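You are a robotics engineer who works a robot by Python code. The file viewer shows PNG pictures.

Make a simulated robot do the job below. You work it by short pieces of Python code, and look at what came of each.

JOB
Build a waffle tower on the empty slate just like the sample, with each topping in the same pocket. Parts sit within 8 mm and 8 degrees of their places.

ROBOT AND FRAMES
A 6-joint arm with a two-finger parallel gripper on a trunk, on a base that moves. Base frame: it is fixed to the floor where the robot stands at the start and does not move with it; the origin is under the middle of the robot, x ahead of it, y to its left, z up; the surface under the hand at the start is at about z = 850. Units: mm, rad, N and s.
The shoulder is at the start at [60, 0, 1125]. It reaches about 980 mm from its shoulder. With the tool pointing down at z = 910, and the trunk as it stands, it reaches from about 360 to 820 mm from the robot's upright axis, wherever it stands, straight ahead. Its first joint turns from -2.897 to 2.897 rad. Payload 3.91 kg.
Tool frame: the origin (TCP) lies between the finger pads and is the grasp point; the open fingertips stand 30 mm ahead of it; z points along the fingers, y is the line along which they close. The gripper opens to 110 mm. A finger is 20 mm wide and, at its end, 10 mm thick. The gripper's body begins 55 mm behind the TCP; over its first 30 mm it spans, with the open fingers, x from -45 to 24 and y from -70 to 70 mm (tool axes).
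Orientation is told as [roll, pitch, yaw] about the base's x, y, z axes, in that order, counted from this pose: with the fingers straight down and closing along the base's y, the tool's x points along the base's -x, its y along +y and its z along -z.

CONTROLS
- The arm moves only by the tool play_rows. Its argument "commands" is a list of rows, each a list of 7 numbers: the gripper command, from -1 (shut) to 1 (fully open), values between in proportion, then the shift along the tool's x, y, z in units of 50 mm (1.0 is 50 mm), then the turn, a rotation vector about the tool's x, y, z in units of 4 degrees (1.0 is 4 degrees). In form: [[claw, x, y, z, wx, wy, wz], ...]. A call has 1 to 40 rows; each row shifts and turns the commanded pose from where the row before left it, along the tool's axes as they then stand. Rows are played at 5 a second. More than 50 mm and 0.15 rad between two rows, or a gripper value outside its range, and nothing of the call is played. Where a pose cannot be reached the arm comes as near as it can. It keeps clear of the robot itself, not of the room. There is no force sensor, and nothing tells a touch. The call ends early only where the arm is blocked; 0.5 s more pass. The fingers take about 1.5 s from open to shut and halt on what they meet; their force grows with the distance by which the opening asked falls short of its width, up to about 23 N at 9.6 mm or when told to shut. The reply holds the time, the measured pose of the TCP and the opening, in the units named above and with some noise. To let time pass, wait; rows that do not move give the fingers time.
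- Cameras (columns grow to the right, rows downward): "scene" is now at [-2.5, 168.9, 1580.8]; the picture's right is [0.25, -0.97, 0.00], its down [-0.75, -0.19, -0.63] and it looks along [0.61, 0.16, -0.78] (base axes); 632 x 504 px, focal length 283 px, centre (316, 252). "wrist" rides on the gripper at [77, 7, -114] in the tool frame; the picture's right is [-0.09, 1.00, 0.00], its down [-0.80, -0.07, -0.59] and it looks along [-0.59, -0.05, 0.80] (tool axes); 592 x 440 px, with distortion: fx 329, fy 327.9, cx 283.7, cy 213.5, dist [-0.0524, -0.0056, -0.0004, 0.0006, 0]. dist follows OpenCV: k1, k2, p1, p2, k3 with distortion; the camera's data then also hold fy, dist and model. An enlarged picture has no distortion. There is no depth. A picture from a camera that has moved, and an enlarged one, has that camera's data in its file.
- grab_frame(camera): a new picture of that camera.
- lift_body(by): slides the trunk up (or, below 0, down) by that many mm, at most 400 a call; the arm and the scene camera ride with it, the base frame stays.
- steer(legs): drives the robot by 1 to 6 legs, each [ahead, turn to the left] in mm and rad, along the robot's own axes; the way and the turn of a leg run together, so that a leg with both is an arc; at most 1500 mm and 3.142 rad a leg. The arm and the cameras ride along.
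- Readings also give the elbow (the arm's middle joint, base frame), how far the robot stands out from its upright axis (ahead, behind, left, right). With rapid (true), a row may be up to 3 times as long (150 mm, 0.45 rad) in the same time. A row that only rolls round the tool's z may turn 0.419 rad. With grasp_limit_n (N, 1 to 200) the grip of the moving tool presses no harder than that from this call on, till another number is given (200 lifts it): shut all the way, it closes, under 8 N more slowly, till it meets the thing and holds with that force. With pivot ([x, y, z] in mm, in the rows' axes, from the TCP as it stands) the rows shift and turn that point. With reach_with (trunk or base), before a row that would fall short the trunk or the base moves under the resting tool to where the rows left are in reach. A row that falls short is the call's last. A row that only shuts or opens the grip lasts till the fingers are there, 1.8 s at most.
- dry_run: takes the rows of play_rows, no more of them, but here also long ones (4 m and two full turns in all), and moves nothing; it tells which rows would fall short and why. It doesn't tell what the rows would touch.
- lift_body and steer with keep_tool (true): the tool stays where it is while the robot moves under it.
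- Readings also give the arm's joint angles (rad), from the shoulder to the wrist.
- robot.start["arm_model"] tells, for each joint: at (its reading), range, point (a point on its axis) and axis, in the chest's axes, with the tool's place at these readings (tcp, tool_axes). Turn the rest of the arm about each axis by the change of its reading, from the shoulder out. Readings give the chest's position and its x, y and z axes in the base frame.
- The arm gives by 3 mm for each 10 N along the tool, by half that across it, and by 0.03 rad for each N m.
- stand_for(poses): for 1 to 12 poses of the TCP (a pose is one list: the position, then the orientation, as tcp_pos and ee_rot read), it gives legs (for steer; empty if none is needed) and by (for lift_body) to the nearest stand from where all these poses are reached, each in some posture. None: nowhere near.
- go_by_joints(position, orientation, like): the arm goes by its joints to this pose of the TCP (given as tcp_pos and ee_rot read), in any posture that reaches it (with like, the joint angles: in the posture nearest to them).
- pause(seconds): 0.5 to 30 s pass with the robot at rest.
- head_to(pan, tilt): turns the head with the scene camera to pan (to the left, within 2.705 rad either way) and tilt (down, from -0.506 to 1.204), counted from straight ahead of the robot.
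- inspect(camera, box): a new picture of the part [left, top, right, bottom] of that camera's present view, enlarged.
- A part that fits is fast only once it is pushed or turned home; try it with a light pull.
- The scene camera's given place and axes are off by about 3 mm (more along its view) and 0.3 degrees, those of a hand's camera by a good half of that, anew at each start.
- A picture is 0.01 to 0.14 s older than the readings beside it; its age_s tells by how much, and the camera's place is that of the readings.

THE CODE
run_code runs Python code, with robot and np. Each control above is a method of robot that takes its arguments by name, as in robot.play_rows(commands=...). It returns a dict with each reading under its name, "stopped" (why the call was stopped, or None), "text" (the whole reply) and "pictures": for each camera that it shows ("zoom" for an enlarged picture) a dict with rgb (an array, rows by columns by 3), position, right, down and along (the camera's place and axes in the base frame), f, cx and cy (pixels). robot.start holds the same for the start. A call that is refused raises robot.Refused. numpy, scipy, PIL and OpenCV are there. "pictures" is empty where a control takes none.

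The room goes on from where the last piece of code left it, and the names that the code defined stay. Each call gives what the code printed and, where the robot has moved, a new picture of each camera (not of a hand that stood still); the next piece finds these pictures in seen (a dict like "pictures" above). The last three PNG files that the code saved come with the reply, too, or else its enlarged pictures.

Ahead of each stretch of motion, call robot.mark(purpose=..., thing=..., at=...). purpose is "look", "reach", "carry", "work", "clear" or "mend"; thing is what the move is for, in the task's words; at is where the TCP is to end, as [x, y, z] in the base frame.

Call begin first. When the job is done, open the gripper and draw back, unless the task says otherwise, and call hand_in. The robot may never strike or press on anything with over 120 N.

Request:
begin()

```text
The code runs in /workdir/runs/start0.
t: 0.0
tcp_pos: [421.6, 81.3, 1118.4]
ee_rot: [0.0, 0.001, 0.0]
finger_gap: 110.1
joint angles: [-0.22, 0.045, 0.0, 2.19, 0.0, 0.906, 0.22]
elbow: [115.5, 12.4, 1524.3]
trunk travel left (down, up): [-550.0, 60.0]
robot x, y, heading: [0.8, -0.0, -0.0]
stands out: [474.0, 260.0, 263.0, 263.0]
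chest position: [0.4, -0.5, 1124.6]
chest axes: [[1.0, 0.0, -0.0001], [0.0, 1.0, 0.0], [0.0001, 0.0, 1.0]]
head pan, tilt: [0.25, 0.888]
at 0 s; pictures: scene, wrist
```

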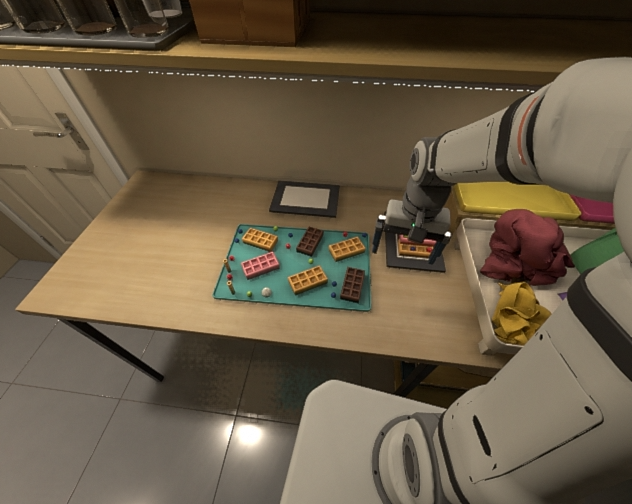

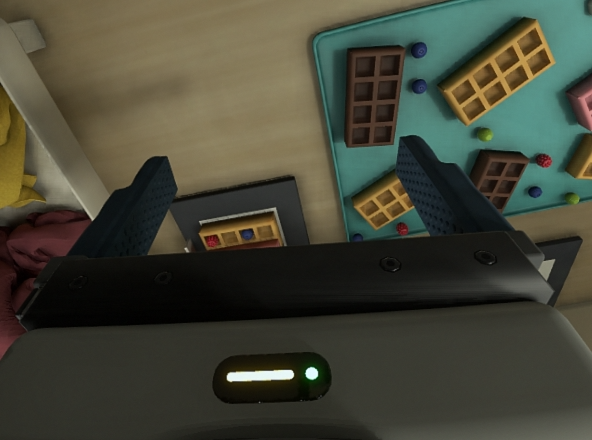

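```python
import json
print({k:(v if k not in('pictures',) else None) for k,v in robot.start.items()})
for k,p in robot.start['pictures'].items():
    print(k,{a:b for a,b in p.items() if a!='rgb'})
r=robot.inspect(camera='scene',box=[370,190,470,280])
z1=r['pictures']['zoom']; print(r['text']); print({a:b for a,b in z1.items() if a!='rgb'}, z1['rgb'].shape)
r=robot.inspect(camera='scene',box=[205,205,385,325])
z2=r['pictures']['zoom']
r=robot.inspect(camera='wrist',box=[160,160,320,270])
z3=r['pictures']['zoom']
```

```text
{'stopped': None, 'text': 't: 0.0\ntcp_pos: [421.6, 81.3, 1118.4]\nee_rot: [0.0, 0.001, 0.0]\nfinger_gap: 110.1\njoint angles: [-0.22, 0.045, 0.0, 2.19, 0.0, 0.906, 0.22]\nelbow: [115.5, 12.4, 1524.3]\ntrunk travel left (down, up): [-550.0, 60.0]\nrobot x, y, heading: [0.8, -0.0, -0.0]\nstands out: [474.0, 260.0, 263.0, 263.0]\nchest position: [0.4, -0.5, 1124.6]\nchest axes: [[1.0, 0.0, -0.0001], [0.0, 1.0, 0.0], [0.0001, 0.0, 1.0]]\nhead pan, tilt: [0.25, 0.888]', 't': 0.0, 'tcp_pos': [421.6, 81.3, 1118.4], 'ee_rot': [0.0, 0.001, 0.0], 'finger_gap': 110.1, 'joint angles': [-0.22, 0.045, 0.0, 2.19, 0.0, 0.906, 0.22], 'elbow': [115.5, 12.4, 1524.3], 'trunk travel left (down, up)': [-550.0, 60.0], 'robot x, y, heading': [0.8, -0.0, -0.0], 'stands out': [474.0, 260.0, 263.0, 263.0], 'chest position': [0.4, -0.5, 1124.6], 'chest axes': [[1.0, 0.0, -0.0001], [0.0, 1.0, 0.0], [0.0001, 0.0, 1.0]], 'head pan, tilt': [0.25, 0.888], 'pictures': None, 'arm_model': {'at': [-0.21939, 0.04573, 0.0, 2.18969, 0.0, 0.90617, 0.21956], 'range': [[-2.86234, 2.86234], [-1.46608, 2.05949], [0.0, 0.0], [0.03491, 2.56563], [-2.86234, 2.86234], [-2.00713, 2.00713], [-3.00197, 3.00197]], 'point': [[59.9, 0.0, -159.8], [59.9, 0.0, 0.2], [65.3, 1.2, 120.0], [114.6, 12.2, 398.0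], [228.3, 37.5, 354.8], [421.6, 80.6, 199.6], [421.6, 80.6, 129.6]], 'axis': [[0.0001, 0.0, -1.0], [-0.2177, 0.976, 0.0], [0.0, 0.0, 0.0], [-0.2177, 0.976, 0.0], [0.7683, 0.1714, -0.6167], [-0.2177, 0.976, 0.0], [0.0001, 0.0, -1.0]], 'slides': [False, False, False, False, False, False, False], 'tcp': [421.6, 80.6, -5.4], 'tool_axes': [[-1.0, 0.0, -0.0001], [0.0, 1.0, 0.0], [0.0001, 0.0, -1.0]]}}
scene {'position': array([  -2.5,  168.9, 1580.8]), 'right': array([ 0.2471, -0.969 ,  0.    ]), 'down': array([-0.7516, -0.1917, -0.6312]), 'along': array([ 0.6116,  0.156 , -0.7756]), 'f': 283.0, 'cx': 316.0, 'cy': 252.0, 'age_s': 0.029}
wrist {'position': array([ 345. ,   87.7, 1234.3]), 'right': array([ 0.0887,  0.996 , -0.0012]), 'down': array([ 0.8019, -0.0708,  0.5934]), 'along': array([ 0.5909, -0.0536, -0.8049]), 'f': 329.0, 'cx': 283.7, 'cy': 213.5, 'fy': 327.9, 'dist': array([-0.0524, -0.0056, -0.0004,  0.0006,  0.    ]), 'model': 'radial', 'age_s': 0.028}
5.60 times; it has an f, cx and cy of its own
{'position': array([  -2.5,  168.9, 1580.8]), 'right': array([ 0.2471, -0.969 ,  0.    ]), 'down': array([-0.7516, -0.1917, -0.6312]), 'along': array([ 0.6116,  0.156 , -0.7756]), 'f': 1584.6, 'cx': -266.4, 'cy': 347.2, 'age_s': 0.029} (504, 632, 3)
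at 0 s; pictures: 002_zoom.png, 003_zoom.png, 004_zoom.png
```

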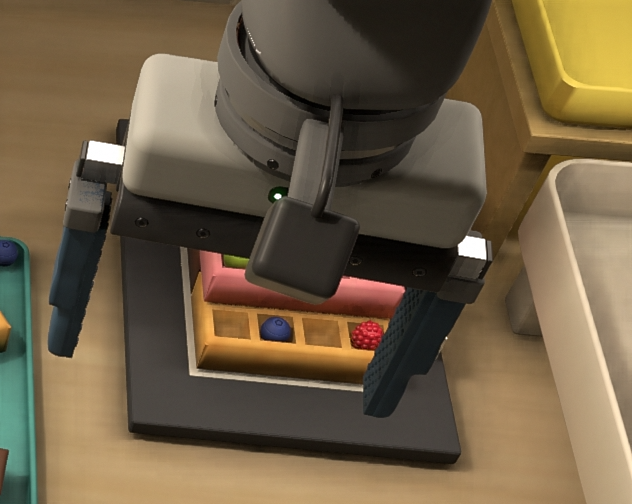

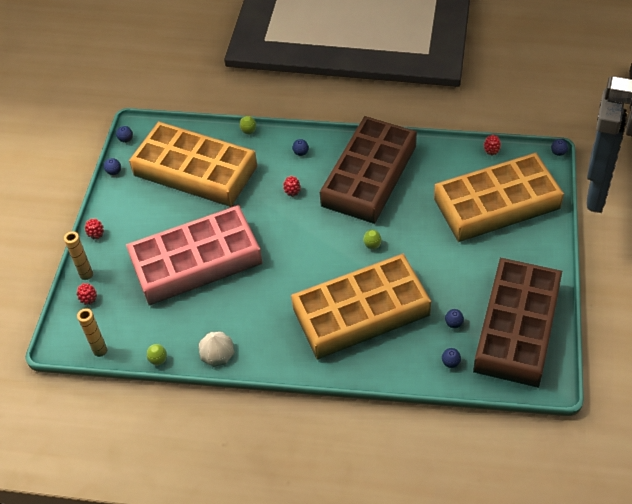

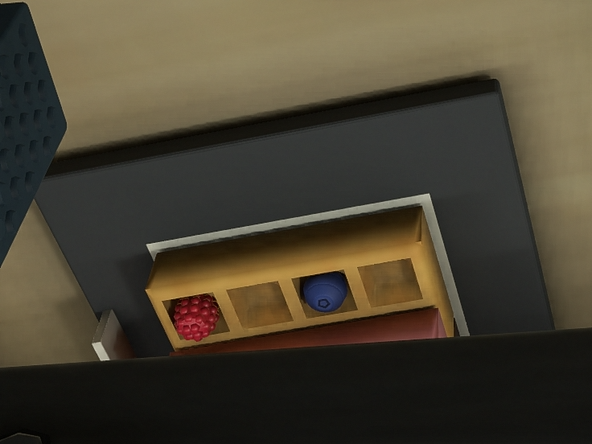

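```python
import cv2, os
from PIL import Image
from scipy.spatial.transform import Rotation as Rot
def ray(p,u,v):
    x=(u-p['cx'])/p['f']; y=(v-p['cy'])/p.get('fy',p['f'])
    if 'dist' in p and p['dist'] is not None:
        K=np.array([[p['f'],0,p['cx']],[0,p.get('fy',p['f']),p['cy']],[0,0,1.]])
        x,y=cv2.undistortPoints(np.array([[[u,v]]],float),K,np.array(p['dist']))[0,0]
    d=x*p['right']+y*p['down']+p['along']
    return d/np.linalg.norm(d)
def onz(p,u,v,z):
    d=ray(p,u,v); o=p['position']; return o+d*(z-o[2])/d[2]
def proj(p,X):
    X=np.atleast_2d(np.array(X,float))-p['position']
    c=np.stack([X@p['right'],X@p['down'],X@p['along']],1)
    if 'dist' in p and p['dist'] is not None:
        K=np.array([[p['f'],0,p['cx']],[0,p.get('fy',p['f']),p['cy']],[0,0,1.]])
        return cv2.projectPoints(c,np.zeros(3),np.zeros(3),K,np.array(p['dist']))[0][:,0]
    return np.stack([c[:,0]/c[:,2]*p['f']+p['cx'],c[:,1]/c[:,2]*p.get('fy',p['f'])+p['cy']],1)
def tri(obs):
    A=np.zeros((3,3));b=np.zeros(3)
    for p,u,v in obs:
        d=ray(p,u,v);M=np.eye(3)-np.outer(d,d);A+=M;b+=M@p['position']
    X=np.linalg.solve(A,b)
    return X,[float(np.linalg.norm(np.cross(X-p['position'],ray(p,u,v)))) for p,u,v in obs]
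np.set_printoptions(precision=1,suppress=True)
def zoom(cam,box): return robot.inspect(camera=cam,box=box)['pictures']['zoom']
for n,(u,v) in dict(a=(130,431),b=(460,459),c=(118,120)).items(): print(n,onz(z1,u,v,858))
for n,(u,v) in dict(a=(226,64),b=(461,81),t1=(27,362),t2=(582,410),t3=(576,140),t4=(118,110)).items(): print(n,onz(z2,u,v,858))
zA=zoom('scene',[255,165,355,245])
zB=zoom('scene',[205,220,305,310])
zC=zoom('scene',[285,220,385,315])
```

```text
a [563.7  82.6 858. ]
b [589.6 -97.  858. ]
c [819.7 114.5 858. ]
a [713.4 530.9 858. ]
b [749.7 283.8 858. ]
t1 [331.2 565.4 858. ]
t2 [401.2 112.3 858. ]
t3 [695.4 156.2 858. ]
t4 [621.7 613.7 858. ]
at 0 s; pictures: 005_zoom.png, 006_zoom.png, 007_zoom.png
```

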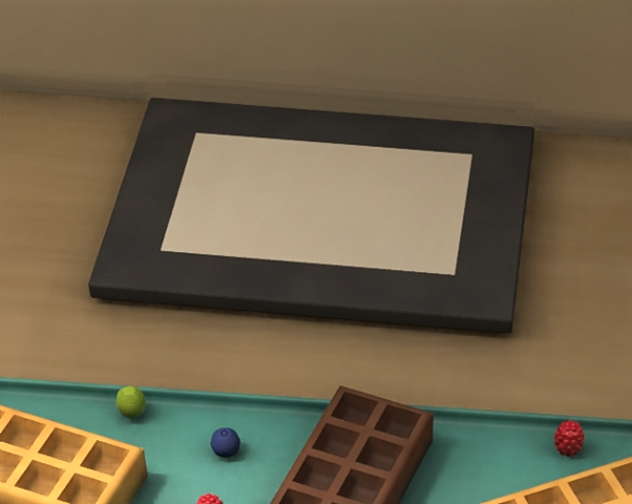

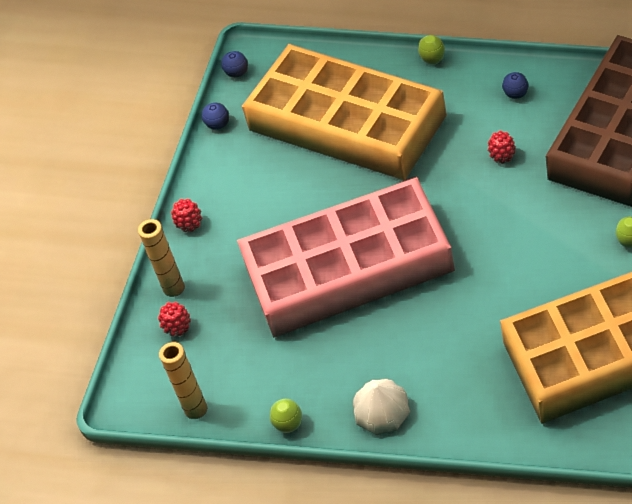

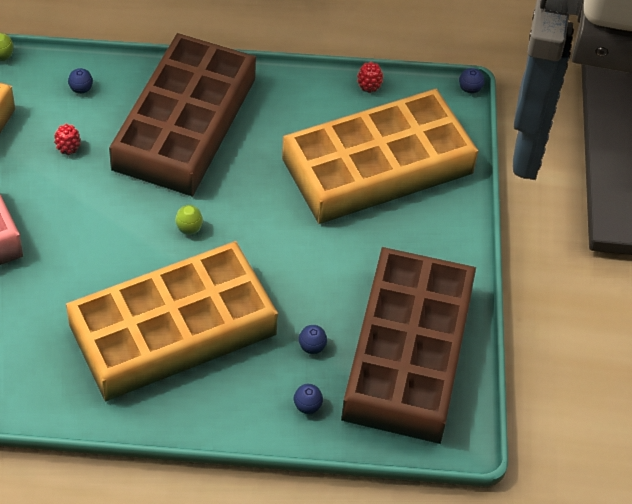

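```python
S0=robot.start['pictures']['scene']; W0=robot.start['pictures']['wrist']
for n,(u,v) in dict(a=(90,287),b=(512,322),c=(534,127),d=(150,98),pa=(161,250),pb=(455,274),pc=(472,154),pd=(196,133),w1=(0,90),w2=(632,132)).items(): print(n,onz(zA,u,v,858))
for n,(u,v) in dict(fl=(19,309),bl=(139,169),fr=(500,368)).items(): print(n,onz(S0,u,v,850))
zS=zoom('scene',[280,0,520,190])
zS2=zoom('scene',[0,0,260,200])
```

```text
a [717.8 533.5 858. ]
b [750.4 284.7 858. ]
c [931.7 307.9 858. ]
d [899.2 558.7 858. ]
pa [759.3 503.3 858. ]
pb [782.4 326.1 858. ]
pc [895.  340.8 858. ]
pd [871.8 517.9 858. ]
w1 [882.8 657.6 858. ]
w2 [942.3 245.6 858. ]
fl [ 160.1 1087.2  850. ]
bl [ 836.  1181.6  850. ]
fr [ 325.5 -221.5  850. ]
at 0 s; pictures: 008_zoom.png, 009_zoom.png
```

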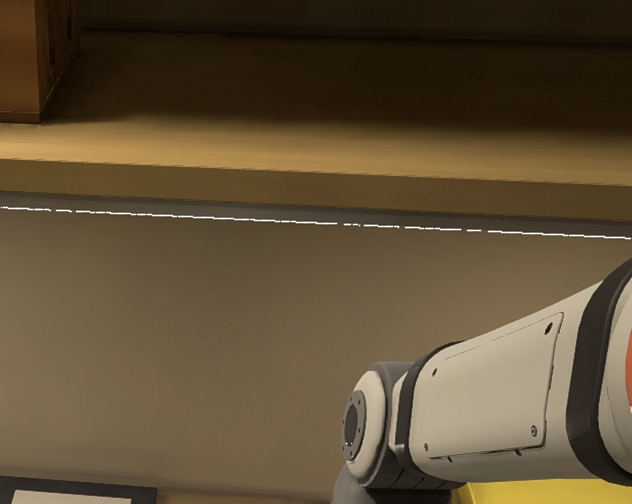

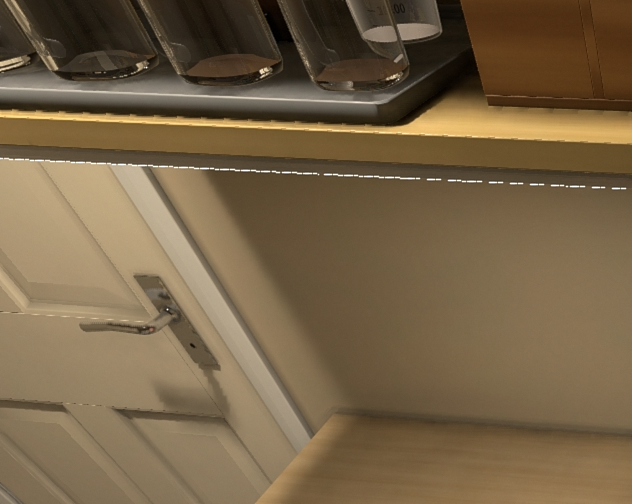

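```python
th=np.radians(7.8); U=np.array([np.cos(th),np.sin(th),0]); V=np.array([-np.sin(th),np.cos(th),0])
def onu(p,u,v,uu):
    d=ray(p,u,v);o=p['position'];return o+d*(uu-o@U)/(d@U)
for uu in (985,1000,1030):
    B=onu(zS,316,37,uu); F=onz(zS,316,171,B[2]); Fb=onu(zS,316,204,F@U); L=onu(zS,316,223,F@U+10)
    print(uu,B,F,F@U,Fb,L)
```

```text
985 [ 968.1  190.7 1400.3] [ 592.6  166.4 1400.3] 609.7167508879681 [ 593.2  161.9 1380.4] [ 603.7  159.1 1364.8]
1000 [ 983.2  191.  1397.5] [ 601.9  166.4 1397.5] 618.8806382766837 [ 602.5  161.8 1377.3] [ 613.   158.9 1361.5]
1030 [1013.4  191.7 1391.9] [ 620.4  166.3 1391.9] 637.2084130541133 [ 621.   161.6 1371.1] [ 631.5  158.6 1354.9]
at 0 s; pictures: none, as the robot has not moved
```

```python
AM=robot.start['arm_model']
def fk(q,chest=np.array([0.4,-0.5,1124.6]),CA=np.eye(3)):
    R=np.eye(3);t=np.zeros(3);pts=[]
    for i in range(7):
        p=R@np.array(AM['point'][i])+t; a=R@np.array(AM['axis'][i]); pts.append(p)
        if np.linalg.norm(a)>0.5:
            Ri=Rot.from_rotvec(a/np.linalg.norm(a)*(q[i]-AM['at'][i])).as_matrix()
            R=Ri@R; t=Ri@(t-p)+p
    tcp=R@np.array(AM['tcp'])+t; TA=R@np.array(AM['tool_axes']).T
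    return np.array([CA@p+chest for p in pts]),CA@tcp+chest,CA@TA
R0=np.diag([-1.,1,-1])
def Rof(rpy): return Rot.from_euler('xyz',rpy).as_matrix()@R0
from scipy.optimize import least_squares
def ik(pos,R,q0=None,chest=np.array([0.4,-0.5,1124.6]),CA=np.eye(3)):
    q0=np.array(AM['at'] if q0 is None else q0,float); idx=[0,1,3,4,5,6]
    lo=[AM['range'][i][0] for i in idx];hi=[AM['range'][i][1] for i in idx]
    def f(x):
        q=np.zeros(7);q[idx]=x;_,t,T=fk(q,chest,CA)
        return np.r_[t-pos,300*Rot.from_matrix(T@R.T).as_rotvec()]
    s=least_squares(f,np.clip(q0[idx],np.array(lo)+1e-4,np.array(hi)-1e-4),bounds=(lo,hi));q=np.zeros(7);q[idx]=s.x
    return q,np.linalg.norm(s.fun)
def drawarm(p,q,img,col,**k):
    pts,t,T=fk(q,**k); ch=[pts[1],pts[2],pts[3],pts[4],pts[5],t-T[:,2]*60]
    for a,b in zip(ch[:-1],ch[1:]):
        for s in np.linspace(0,1,8):
            X=a+(b-a)*s; d=(X-p['position'])@p['along']
            if d>60:
                u,v=proj(p,X)[0]; cv2.circle(img,(int(u),int(v)),int(55*p['f']/d),col,1)
W={}
W['g3']=[onz(zC,*c,878) for c in [(283,139),(436,89),(477,151),(321,204)]]
W['g2']=[onz(zC,*c,878) for c in [(67,304),(236,241),(277,312),(104,380)]]
W['c2']=[onz(zC,*c,878) for c in [(382,247),(476,267),(443,423),(343,401)]]
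W['c1']=[onz(zC,*c,878) for c in [(178,33),(256,54),(192,172),(110,149)]]
W['g1']=[onz(zB,*c,878) for c in [(290,44),(444,92),(401,154),(242,105)]]
W['p']=[onz(zB,*c,878) for c in [(237,240),(417,178),(451,246),(269,314)]]
for k,c in W.items():
    c=np.array(c);print(k,c.mean(0),[round(float(np.linalg.norm(c[i]-c[(i+1)%4])),1) for i in range(4)],[round(float(np.degrees(np.arctan2(*(c[(i+1)%4]-c[i])[[1,0]]))),1) for i in range(4)])
ims=[]
for pos,yaw in [((421.6,81,1118),0),((480,290,1020),-56),((600,215,1020),-56),((600,90,1050),-56)]:
    img=S0['rgb'].copy(); q,e=ik(np.array(pos,float),Rof([0,0,np.radians(yaw)])); print(np.round(q,2).tolist(),e,fk(q)[0][3:6]); drawarm(S0,q,img,(255,0,0)); ims.append(img)
Image.fromarray(np.vstack([np.hstack(ims[:2]),np.hstack(ims[2:])])).save('occ.png')
```

```text
g3 [595.7 217.4 878. ] [106.2, 54.9, 105.2, 54.7] [-52.7, -144.0, 127.2, 37.0]
g2 [448.7 309.  878. ] [105.1, 54.3, 104.6, 54.6] [-50.9, -141.2, 129.2, 39.4]
c2 [466.5 176.1 878. ] [54.8, 105.4, 54.0, 106.0] [-90.7, 178.5, 90.0, -1.1]
c1 [601.7 342.7 878. ] [53.9, 105.8, 53.4, 106.4] [-96.1, 171.9, 84.5, -7.8]
g1 [566.  507.3 878. ] [105.8, 52.7, 105.5, 54.5] [-97.8, 171.1, 83.2, -8.5]
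p [464.5 466.8 878. ] [105.4, 53.9, 104.0, 55.6] [-50.8, -139.9, 130.1, 41.5]
[-0.22, 0.05, 0.0, 2.19, 0.0, 0.9, 0.22] 1.7191743443770833e-13 [[ 115.5   12.  1522.5]
 [ 229.    37.5 1478.9]
 [ 421.6   81.  1323. ]]
[-0.61, 0.49, 0.0, 1.86, 0.0, 0.79, 1.58] 1.4182495361767105e-13 [[ 242.8  125.8 1459.7]
 [ 333.6  188.7 1402.8]
 [ 480.   290.  1225. ]]
[-0.38, 0.63, 0.0, 1.61, 0.0, 0.9, 1.36] 6.648812741829214e-12 [[ 308.6   98.7 1424.6]
 [ 416.6  141.8 1381. ]
 [ 600.   215.  1225. ]]
[-0.17, 0.52, 0.0, 1.71, 0.0, 0.91, 1.14] 1.6586759287243165e-13 [[ 289.3   37.9 1452.6]
 [ 404.3   57.2 1409.7]
 [ 600.    90.  1255. ]]
at 0 s; pictures: occ.png
```

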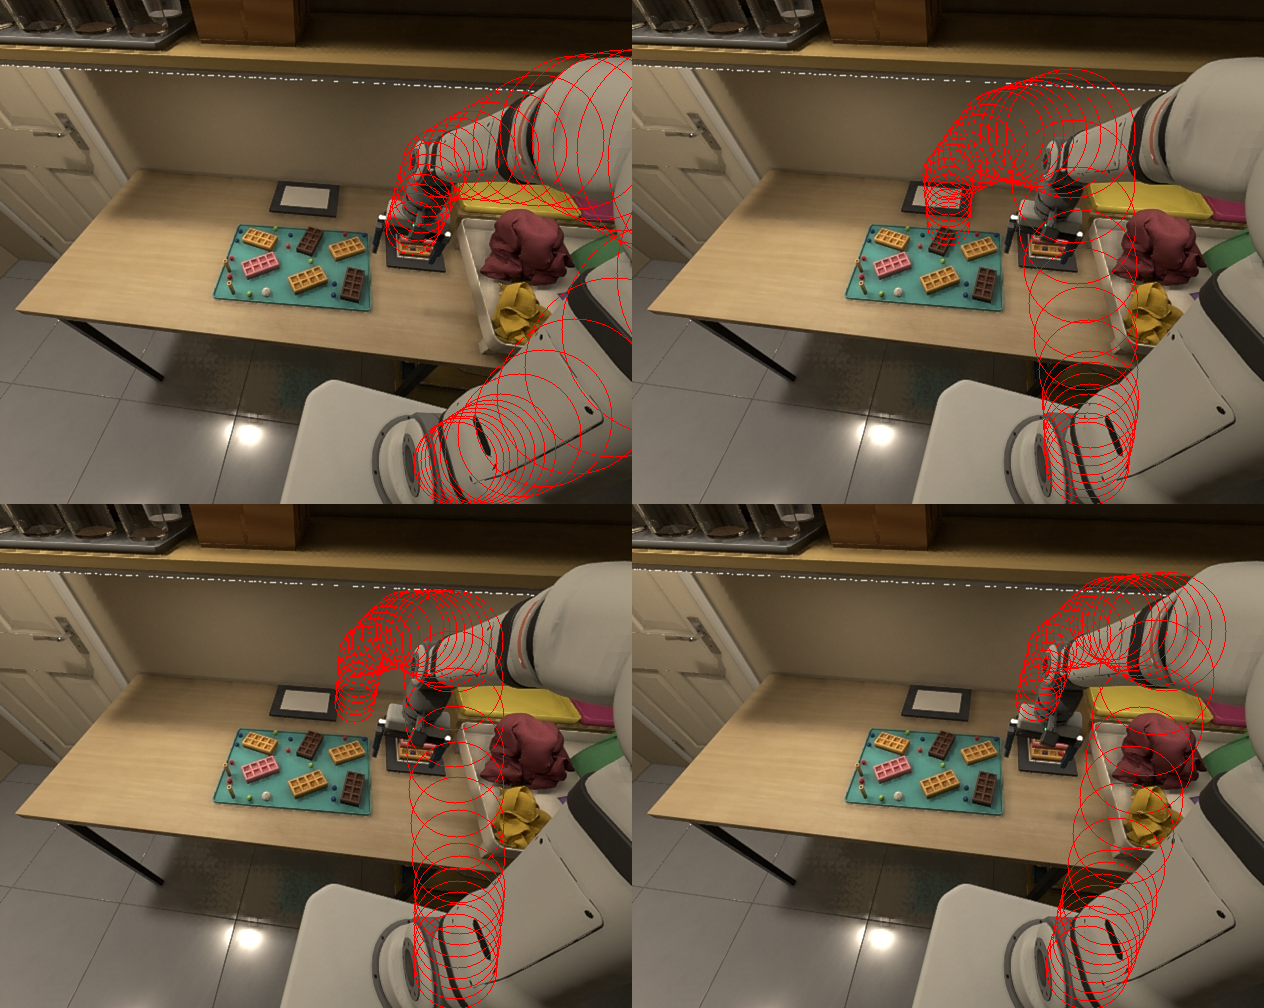

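```python
class St: pass
st=St(); st.p=np.array([421.6,81.0,1118.6]); st.R=Rof([0,0,0]); st.g=1.0; st.last=robot.start
def Ry(yaw_deg,tilt_deg=0):
    # tilt: about the tool's closing axis; + swings the fingers away from the camera side (tool -x)
    return Rof([0,0,np.radians(yaw_deg)])@Rot.from_rotvec([0,-np.radians(tilt_deg),0]).as_matrix()
def gcmd(mm): return float(np.clip(mm/55.-1,-1,1))
def plan(wps,p0=None,R0_=None,g0=None,acc=18.):
    # wps: dicts p,R,g(opt),v(mm per row),r(blend radius at that waypoint)
    P=[st.p.copy() if p0 is None else np.array(p0,float)];Rs=[st.R.copy() if R0_ is None else R0_];G=[st.g if g0 is None else g0];Vs=[];Br=[0]
    for w in wps:
        P.append(np.array(w.get('p',P[-1]),float));Rs.append(w.get('R',Rs[-1]));G.append(w.get('g',G[-1]));Vs.append(w.get('v',42.));Br.append(w.get('r',0))
    n=len(wps);L=[];RV=[]
    for i in range(n):
        rv=Rot.from_matrix(Rs[i].T@Rs[i+1]).as_rotvec();RV.append(rv)
        L.append(max(np.linalg.norm(P[i+1]-P[i]),np.linalg.norm(rv)/0.135*Vs[i],1e-3))
    C=np.r_[0,np.cumsum(L)]
    def lin(s):
        i=int(np.clip(np.searchsorted(C,s,side='right')-1,0,n-1));f=(s-C[i])/L[i]
        return P[i]+(P[i+1]-P[i])*f,Rs[i]@Rot.from_rotvec(RV[i]*f).as_matrix(),G[i]+(G[i+1]-G[i])*f,Vs[i]
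    def at(s):
        p,R,g,v=lin(s)
        for k in range(1,n):
            r=min(Br[k],L[k-1]*0.5,L[k]*0.5)
            if r>0 and abs(s-C[k])<r:
                t=(s-C[k]+r)/(2*r);a=lin(C[k]-r)[0];b=lin(C[k]+r)[0]
                p=(1-t)**2*a+2*t*(1-t)*P[k]+t*t*b
        return p,R,g,v
    S=np.linspace(0,C[-1],max(int(C[-1]*2),20));ds=S[1]-S[0]
    v=np.array([lin(s)[3] for s in S]);v[0]=v[-1]=1.0
    for i in range(1,len(S)):v[i]=min(v[i],np.sqrt(v[i-1]**2+2*acc*ds))
    for i in range(len(S)-2,-1,-1):v[i]=min(v[i],np.sqrt(v[i+1]**2+2*acc*ds))
    T=np.r_[0,np.cumsum(ds/((v[1:]+v[:-1])/2))];N=int(np.ceil(T[-1]))
    poses=[at(np.interp(T[-1]*k/N,T,S))[:3] for k in range(1,N+1)]
    poses[-1]=(P[-1],Rs[-1],G[-1])
    rows=[];p,R=P[0],Rs[0]
    for q,Q,g in poses:
        rows.append([float(g)]+(R.T@(q-p)/50).tolist()+(Rot.from_matrix(R.T@Q).as_rotvec()/np.radians(4)).tolist());p,R=q,Q
    return rows,poses
def report(r):
    st.last=r
    e=np.array(r['tcp_pos'])-st.p; a=np.degrees(Rot.from_matrix(Rof(r['ee_rot'])@st.R.T).as_rotvec())
    print('t',r['t'],'tcp',r['tcp_pos'],'rot',np.degrees(r['ee_rot']).round(1).tolist(),'gap',r['finger_gap'],'err',e.round(1).tolist(),a.round(2).tolist(),'stopped',r['stopped'],'elbow',r['elbow'],'chest',r['chest position'])
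def go(wps,extra=None,**kw):
    rows,poses=plan(wps)
    if extra: rows+=extra
    for i in range(0,len(rows),40):
        r=robot.play_rows(commands=rows[i:i+40],**kw)
        if r['stopped']: print(r['text']);break
    st.p,st.R,st.g=poses[-1][0].copy(),poses[-1][1].copy(),rows[-1][0]
    report(r);return r
print(Ry(0,20)[:,2])
tgt=[600,135,1040]
robot.mark(purpose='look',thing='sample waffle tower',at=tgt)
r=go([dict(p=tgt,R=Ry(-56,6))])
print(r['text'])
```

```text
[ 0.3  0.  -0.9]
t 2.6 tcp [597.7, 134.3, 1041.1] rot [0.2, -6.1, -56.1] gap 110.1 err [-2.3, -0.7, 1.1] [-0.01, -0.21, -0.13] stopped None elbow [289.2, 65.8, 1450.8] chest [0.3, -0.6, 1124.7]
t: 2.6
tcp_pos: [597.7, 134.3, 1041.1]
ee_rot: [0.003, -0.107, -0.98]
finger_gap: 110.1
joint angles: [-0.281, 0.536, 0.0, 1.719, -0.133, 0.857, 1.344]
elbow: [289.2, 65.8, 1450.8]
joints allow a turn about the tool's z of: [1.571, -4.363]
trunk travel left (down, up): [-550.0, 60.0]
robot x, y, heading: [0.8, -0.0, -0.0]
stands out: [663.0, 260.0, 263.0, 263.0]
chest position: [0.3, -0.6, 1124.7]
chest axes: [[1.0, 0.0, 0.0001], [0.0, 1.0, 0.0001], [-0.0001, -0.0001, 1.0]]
head pan, tilt: [0.25, 0.888]
at 3 s; pictures: scene, wrist
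```

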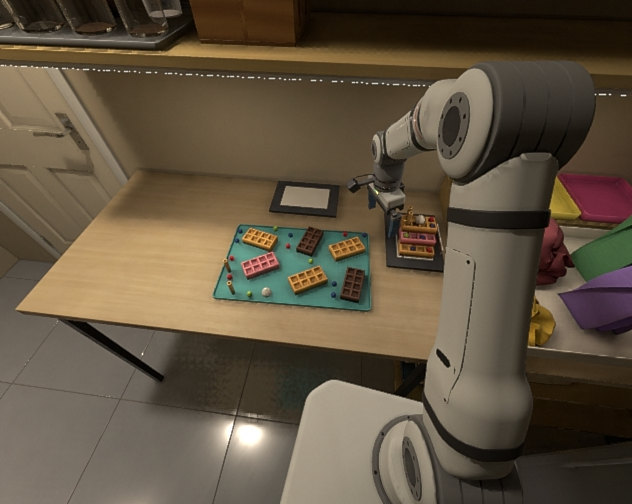

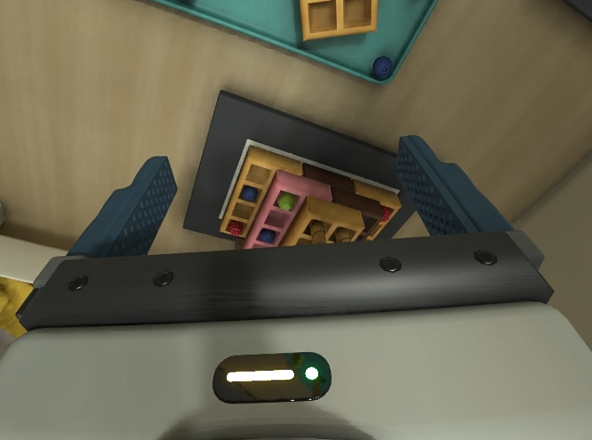

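```python
S1=seen['scene'];W1=seen['wrist']
zs1=zoom('scene',[372,195,462,275])
zw1=zoom('wrist',[205,110,425,260])
def big(p,name,box=None,k=2):
    im=Image.fromarray(p['rgb'])
    if box: im=im.crop(box)
    im.resize((im.width*k,im.height*k),Image.LANCZOS).save(name)
big(zs1,'a.png',(130,30,480,430),3);big(zw1,'b.png',None,2)
```

```text
at 3 s; pictures: a.png, b.png
```

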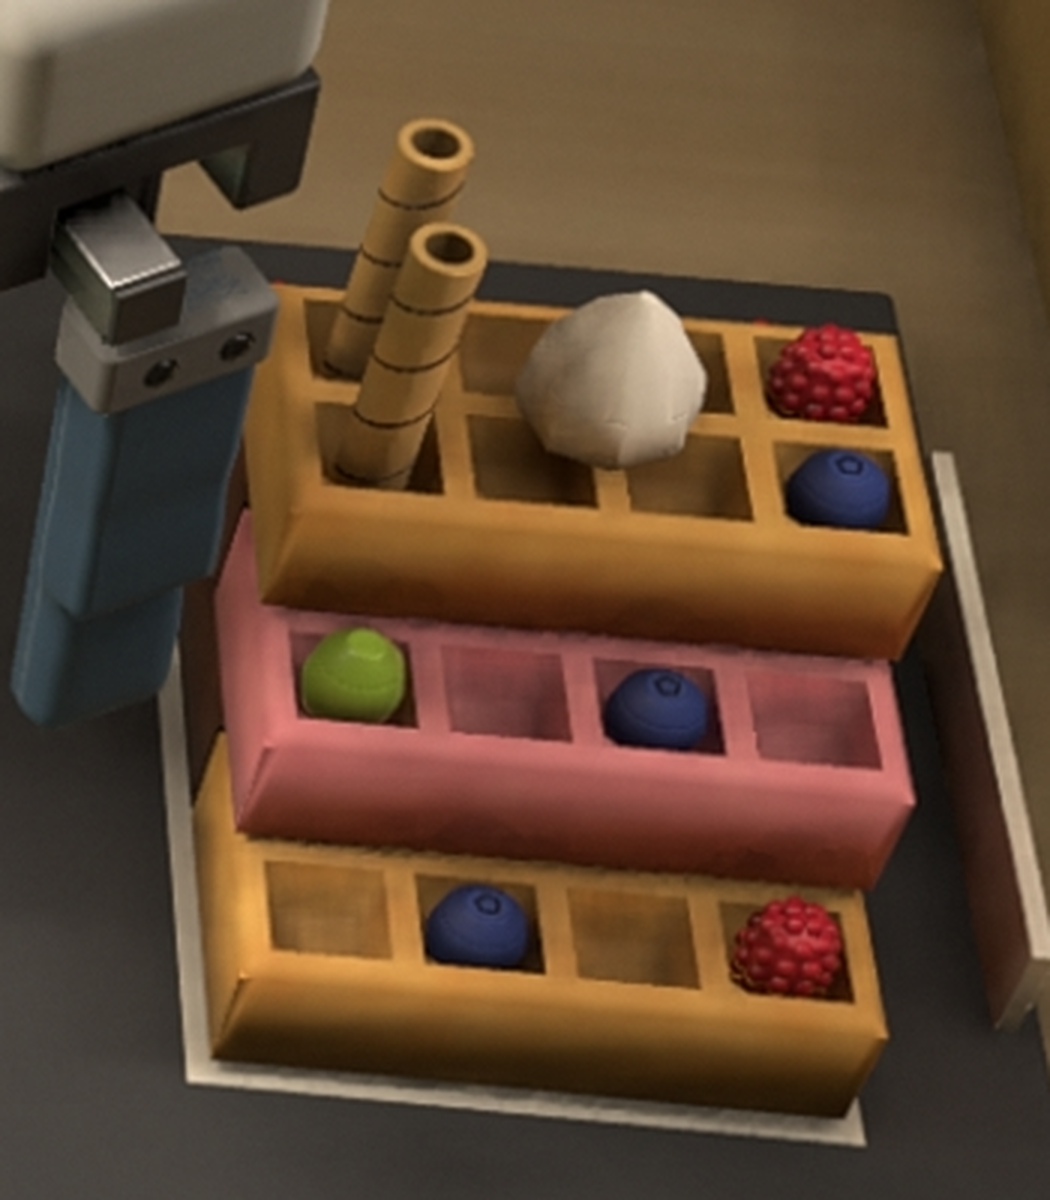

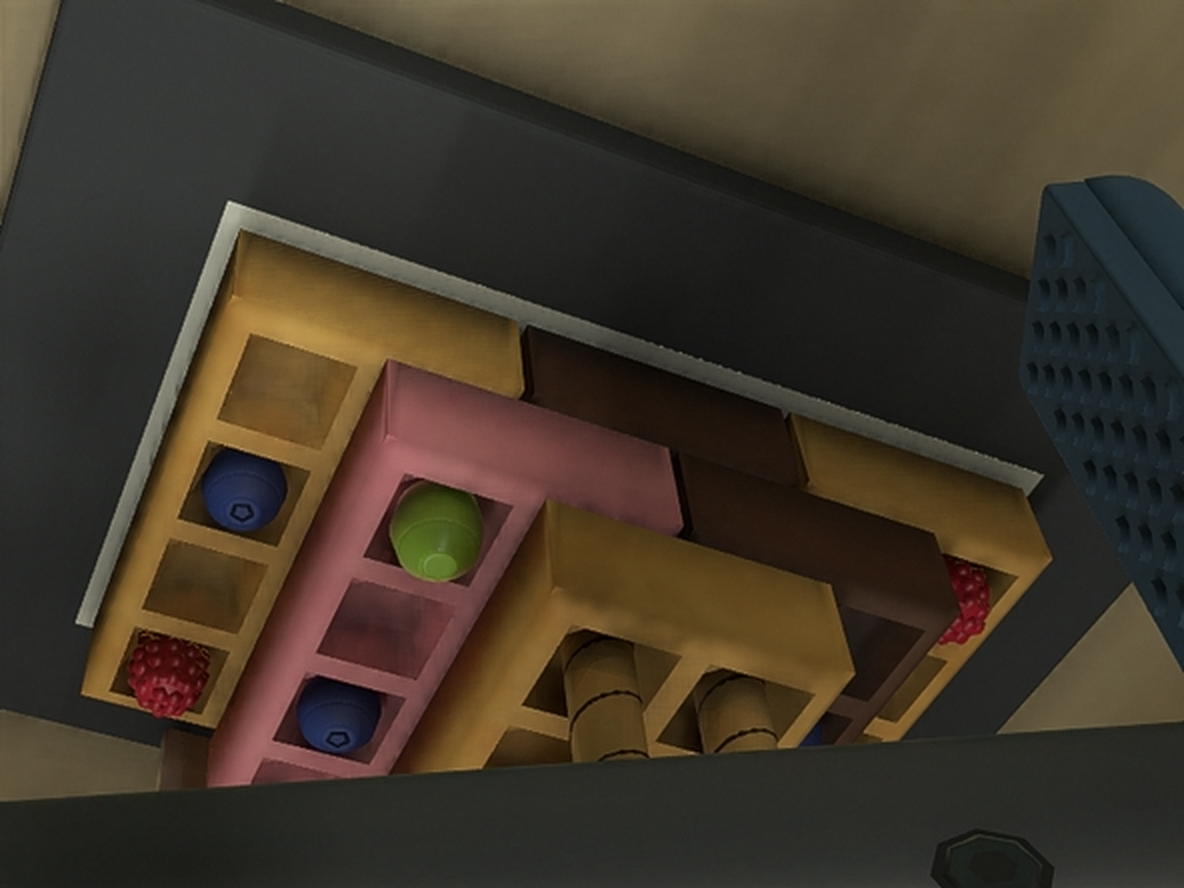

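```python
def A1(u,v): return (zs1,130+(u+0.5)/3-0.5,30+(v+0.5)/3-0.5)
def B1(u,v): return (zw1,(u+0.5)/2-0.5,(v+0.5)/2-0.5)
for n,a,b in [('paper fl',(187,1082),(229,202)),('paper fr',(866,1145),(76,624)),('g bot fl',(213,1056),(241,230)),('g top fl',(243,975),(233,297)),('g top fr',(887,1037),(82,692)),('p bot',(238,830),(388,360)),('p top',(270,745),(386,436)),('t bot',(262,601),(548,502)),('t top',(293,512),(553,592)),('t top bl',(278,284),(853,675)),('blue1',(478,932),(244,490)),('grape',(354,678),(437,530)),('blue2',(658,715),(339,715)),('rasp',(788,950),(168,675))]:
    X,e=tri([A1(*a),B1(*b)]);print(n,X,np.round(e,1),'uv',round(X@U,1),round(X@V,1))
base=onz(*A1(372,475),915);print(base)
for z in (950,960,970,980):print(onz(*A1(448,250),z))
for pos,yaw,tl in [((745,-5,1035),-100,0),((740,20,1030),-105,5)]:
    R=Ry(yaw,tl);q,e=ik(np.array(pos,float),R);print(np.round(q,2).tolist(),e,fk(q)[0][3:6],'cam',np.array(pos)+R@[77,7,-114])
```

```text
paper fl [604.   55.4 866.9] [1.1 1.1] uv 605.9 -27.1
paper fr [618.4 -56.2 866.6] [1.3 1.3] uv 605.1 -139.6
g bot fl [608.   52.3 869.6] [1.6 1.6] uv 609.5 -30.7
g top fl [608.2  52.1 891.2] [1.5 1.5] uv 609.6 -30.9
g top fr [621.6 -52.1 890.1] [1.6 1.6] uv 608.8 -136.0
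p bot [636.5  55.7 895.1] [1.5 1.5] uv 638.2 -31.2
p top [636.5  55.3 916.7] [1.6 1.6] uv 638.1 -31.6
t bot [665.3  59.1 920.9] [1.4 1.4] uv 667.2 -31.7
t top [664.7  58.9 943.2] [1.2 1.2] uv 666.5 -31.8
t top bl [721.6  64.4 940.5] [1.8 1.8] uv 723.6 -34.2
blue1 [628.   14.2 890.6] [1.3 1.3] uv 624.1 -71.2
grape [653.2  42.9 918.6] [1.7 1.7] uv 652.9 -46.1
blue2 [660.   -7.6 916.3] [1.2 1.2] uv 652.8 -97.1
rasp [634.2 -35.5 893.2] [1.3 1.3] uv 623.5 -121.3
[708.2  40.6 915. ]
[729.   37.4 950. ]
[717.4  39.5 960. ]
[705.8  41.5 970. ]
[694.2  43.6 980. ]
[0.01, 0.87, 0.0, 1.11, -0.0, 1.16, 1.74] 1.5086742367414766e-13 [[ 390.8   -2.6 1353.2]
 [ 514.4   -3.5 1340.6]
 [ 745.    -5.  1240. ]] cam [ 765.3   69.6 1149. ]
[-0.06, 0.88, 0.0, 1.11, -0.09, 1.18, 1.92] 1.0735048188966644e-13 [[ 392.    17.8 1350.7]
 [ 515.3   24.6 1336.9]
 [ 744.6   37.2 1234.2]] cam [ 769.2  101.9 1136.9]
at 3 s; pictures: none, as the robot has not moved
```

```python
tgt=[748,95,1005];R=Ry(-105,12)
q,e=ik(np.array(tgt,float),R);print(np.round(q,2).tolist(),e,fk(q)[0][3:6],'cam',np.array(tgt)+R@[77,7,-114])
robot.mark(purpose='look',thing='far pockets of the sample',at=tgt)
r=go([dict(p=[670,125,1010],R=Ry(-82,9),r=60,v=38),dict(p=tgt,R=R,v=38)])
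```

```text
[-0.19, 0.99, 0.0, 0.97, -0.2, 1.28, 2.09] 4.475979593417158e-13 [[ 409.3   67.8 1311.7]
 [ 530.8   91.5 1301.5]
 [ 759.   136.2 1205.5]] cam [ 780.4  188.8 1100.5]
t 8.7 tcp [748.0, 94.9, 1006.9] rot [0.1, -12.0, -104.9] gap 110.1 err [0.0, -0.1, 1.9] [-0.0, -0.11, 0.12] stopped None elbow [407.6, 66.0, 1314.2] chest [0.5, -0.5, 1124.7]
at 9 s; pictures: scene, wrist
```

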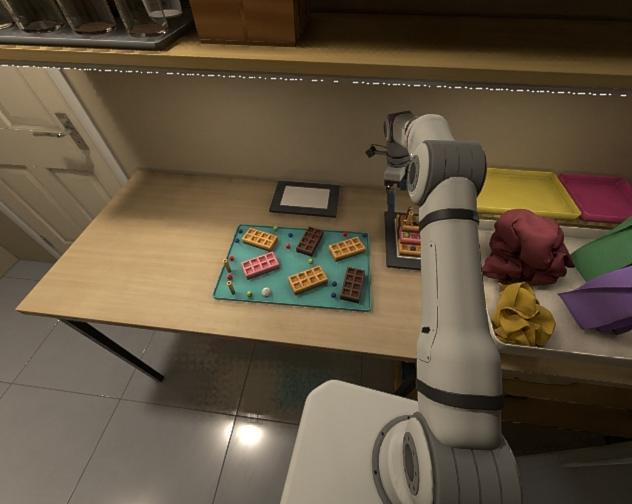

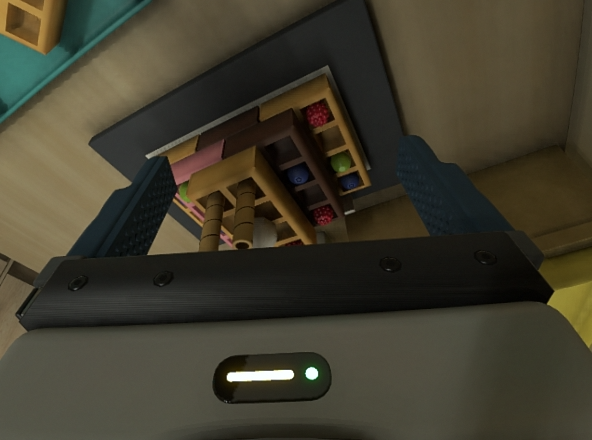

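```python
S2=seen['scene'];W2=seen['wrist']
zw2=zoom('wrist',[140,55,400,260]); zw3=zoom('wrist',[240,110,390,255])
big(zw2,'a.png',None,2);big(zw3,'b.png',None,2)
```

```text
at 9 s; pictures: a.png, b.png
```

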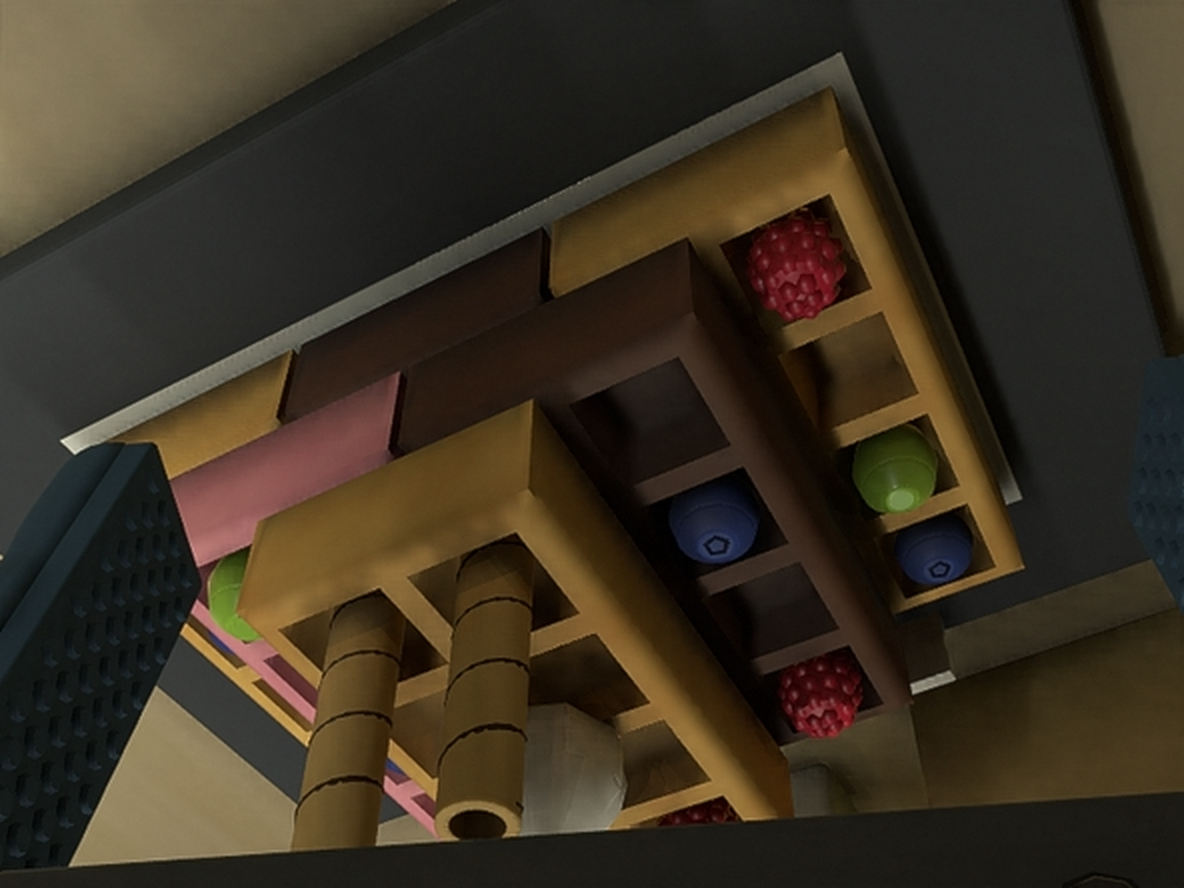

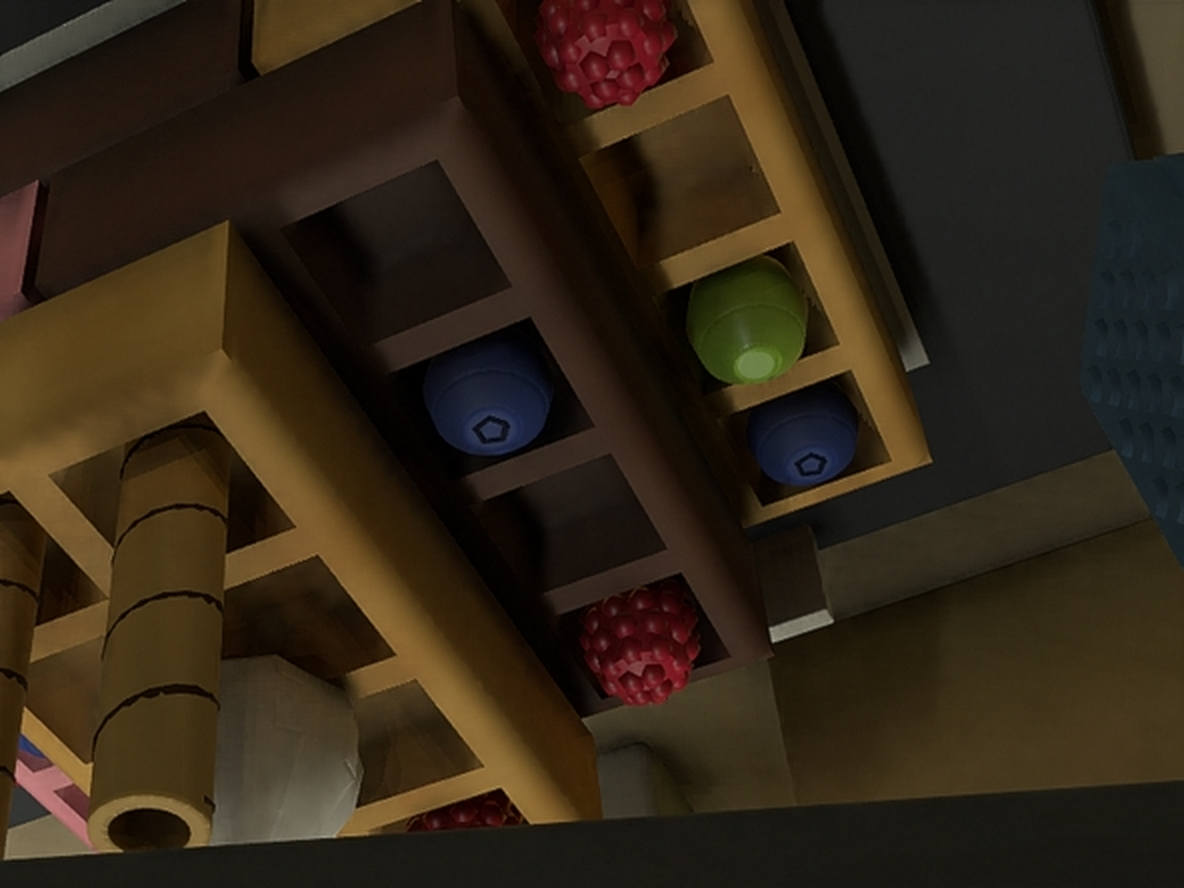

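```python
zb=zoom('scene',[260,340,466,504])
im=Image.fromarray(S0['rgb']).crop((260,330,520,504)).resize((1300,870),Image.LANCZOS); a=np.clip((np.array(im)/255.)**0.6*255,0,255).astype('uint8'); Image.fromarray(a).save('a.png')
im=Image.fromarray(S1['rgb']).crop((360,330,632,504)).resize((1360,870),Image.LANCZOS); a=np.clip((np.array(im)/255.)**0.6*255,0,255).astype('uint8'); Image.fromarray(a).save('b.png')
Image.fromarray(np.clip((zb['rgb']/255.)**0.6*255,0,255).astype('uint8')).save('c.png')
poses=[[827,422,915,0,0,np.radians(-82)],[860,495,925,0,0,np.radians(-82)],[866,425,1000,0,0,np.radians(-82)],[466,176,895,0,0,0],[449,309,895,0,0,0],[385,430,890,0,0,0]]
print(robot.stand_for(poses=poses)['text'])
```

```text
legs: [[0.0, 1.279], [783.0, 0.0], [0.0, -1.279]]
by: 0.0
at 9 s; pictures: scene, wrist, a.png, b.png, c.png
```

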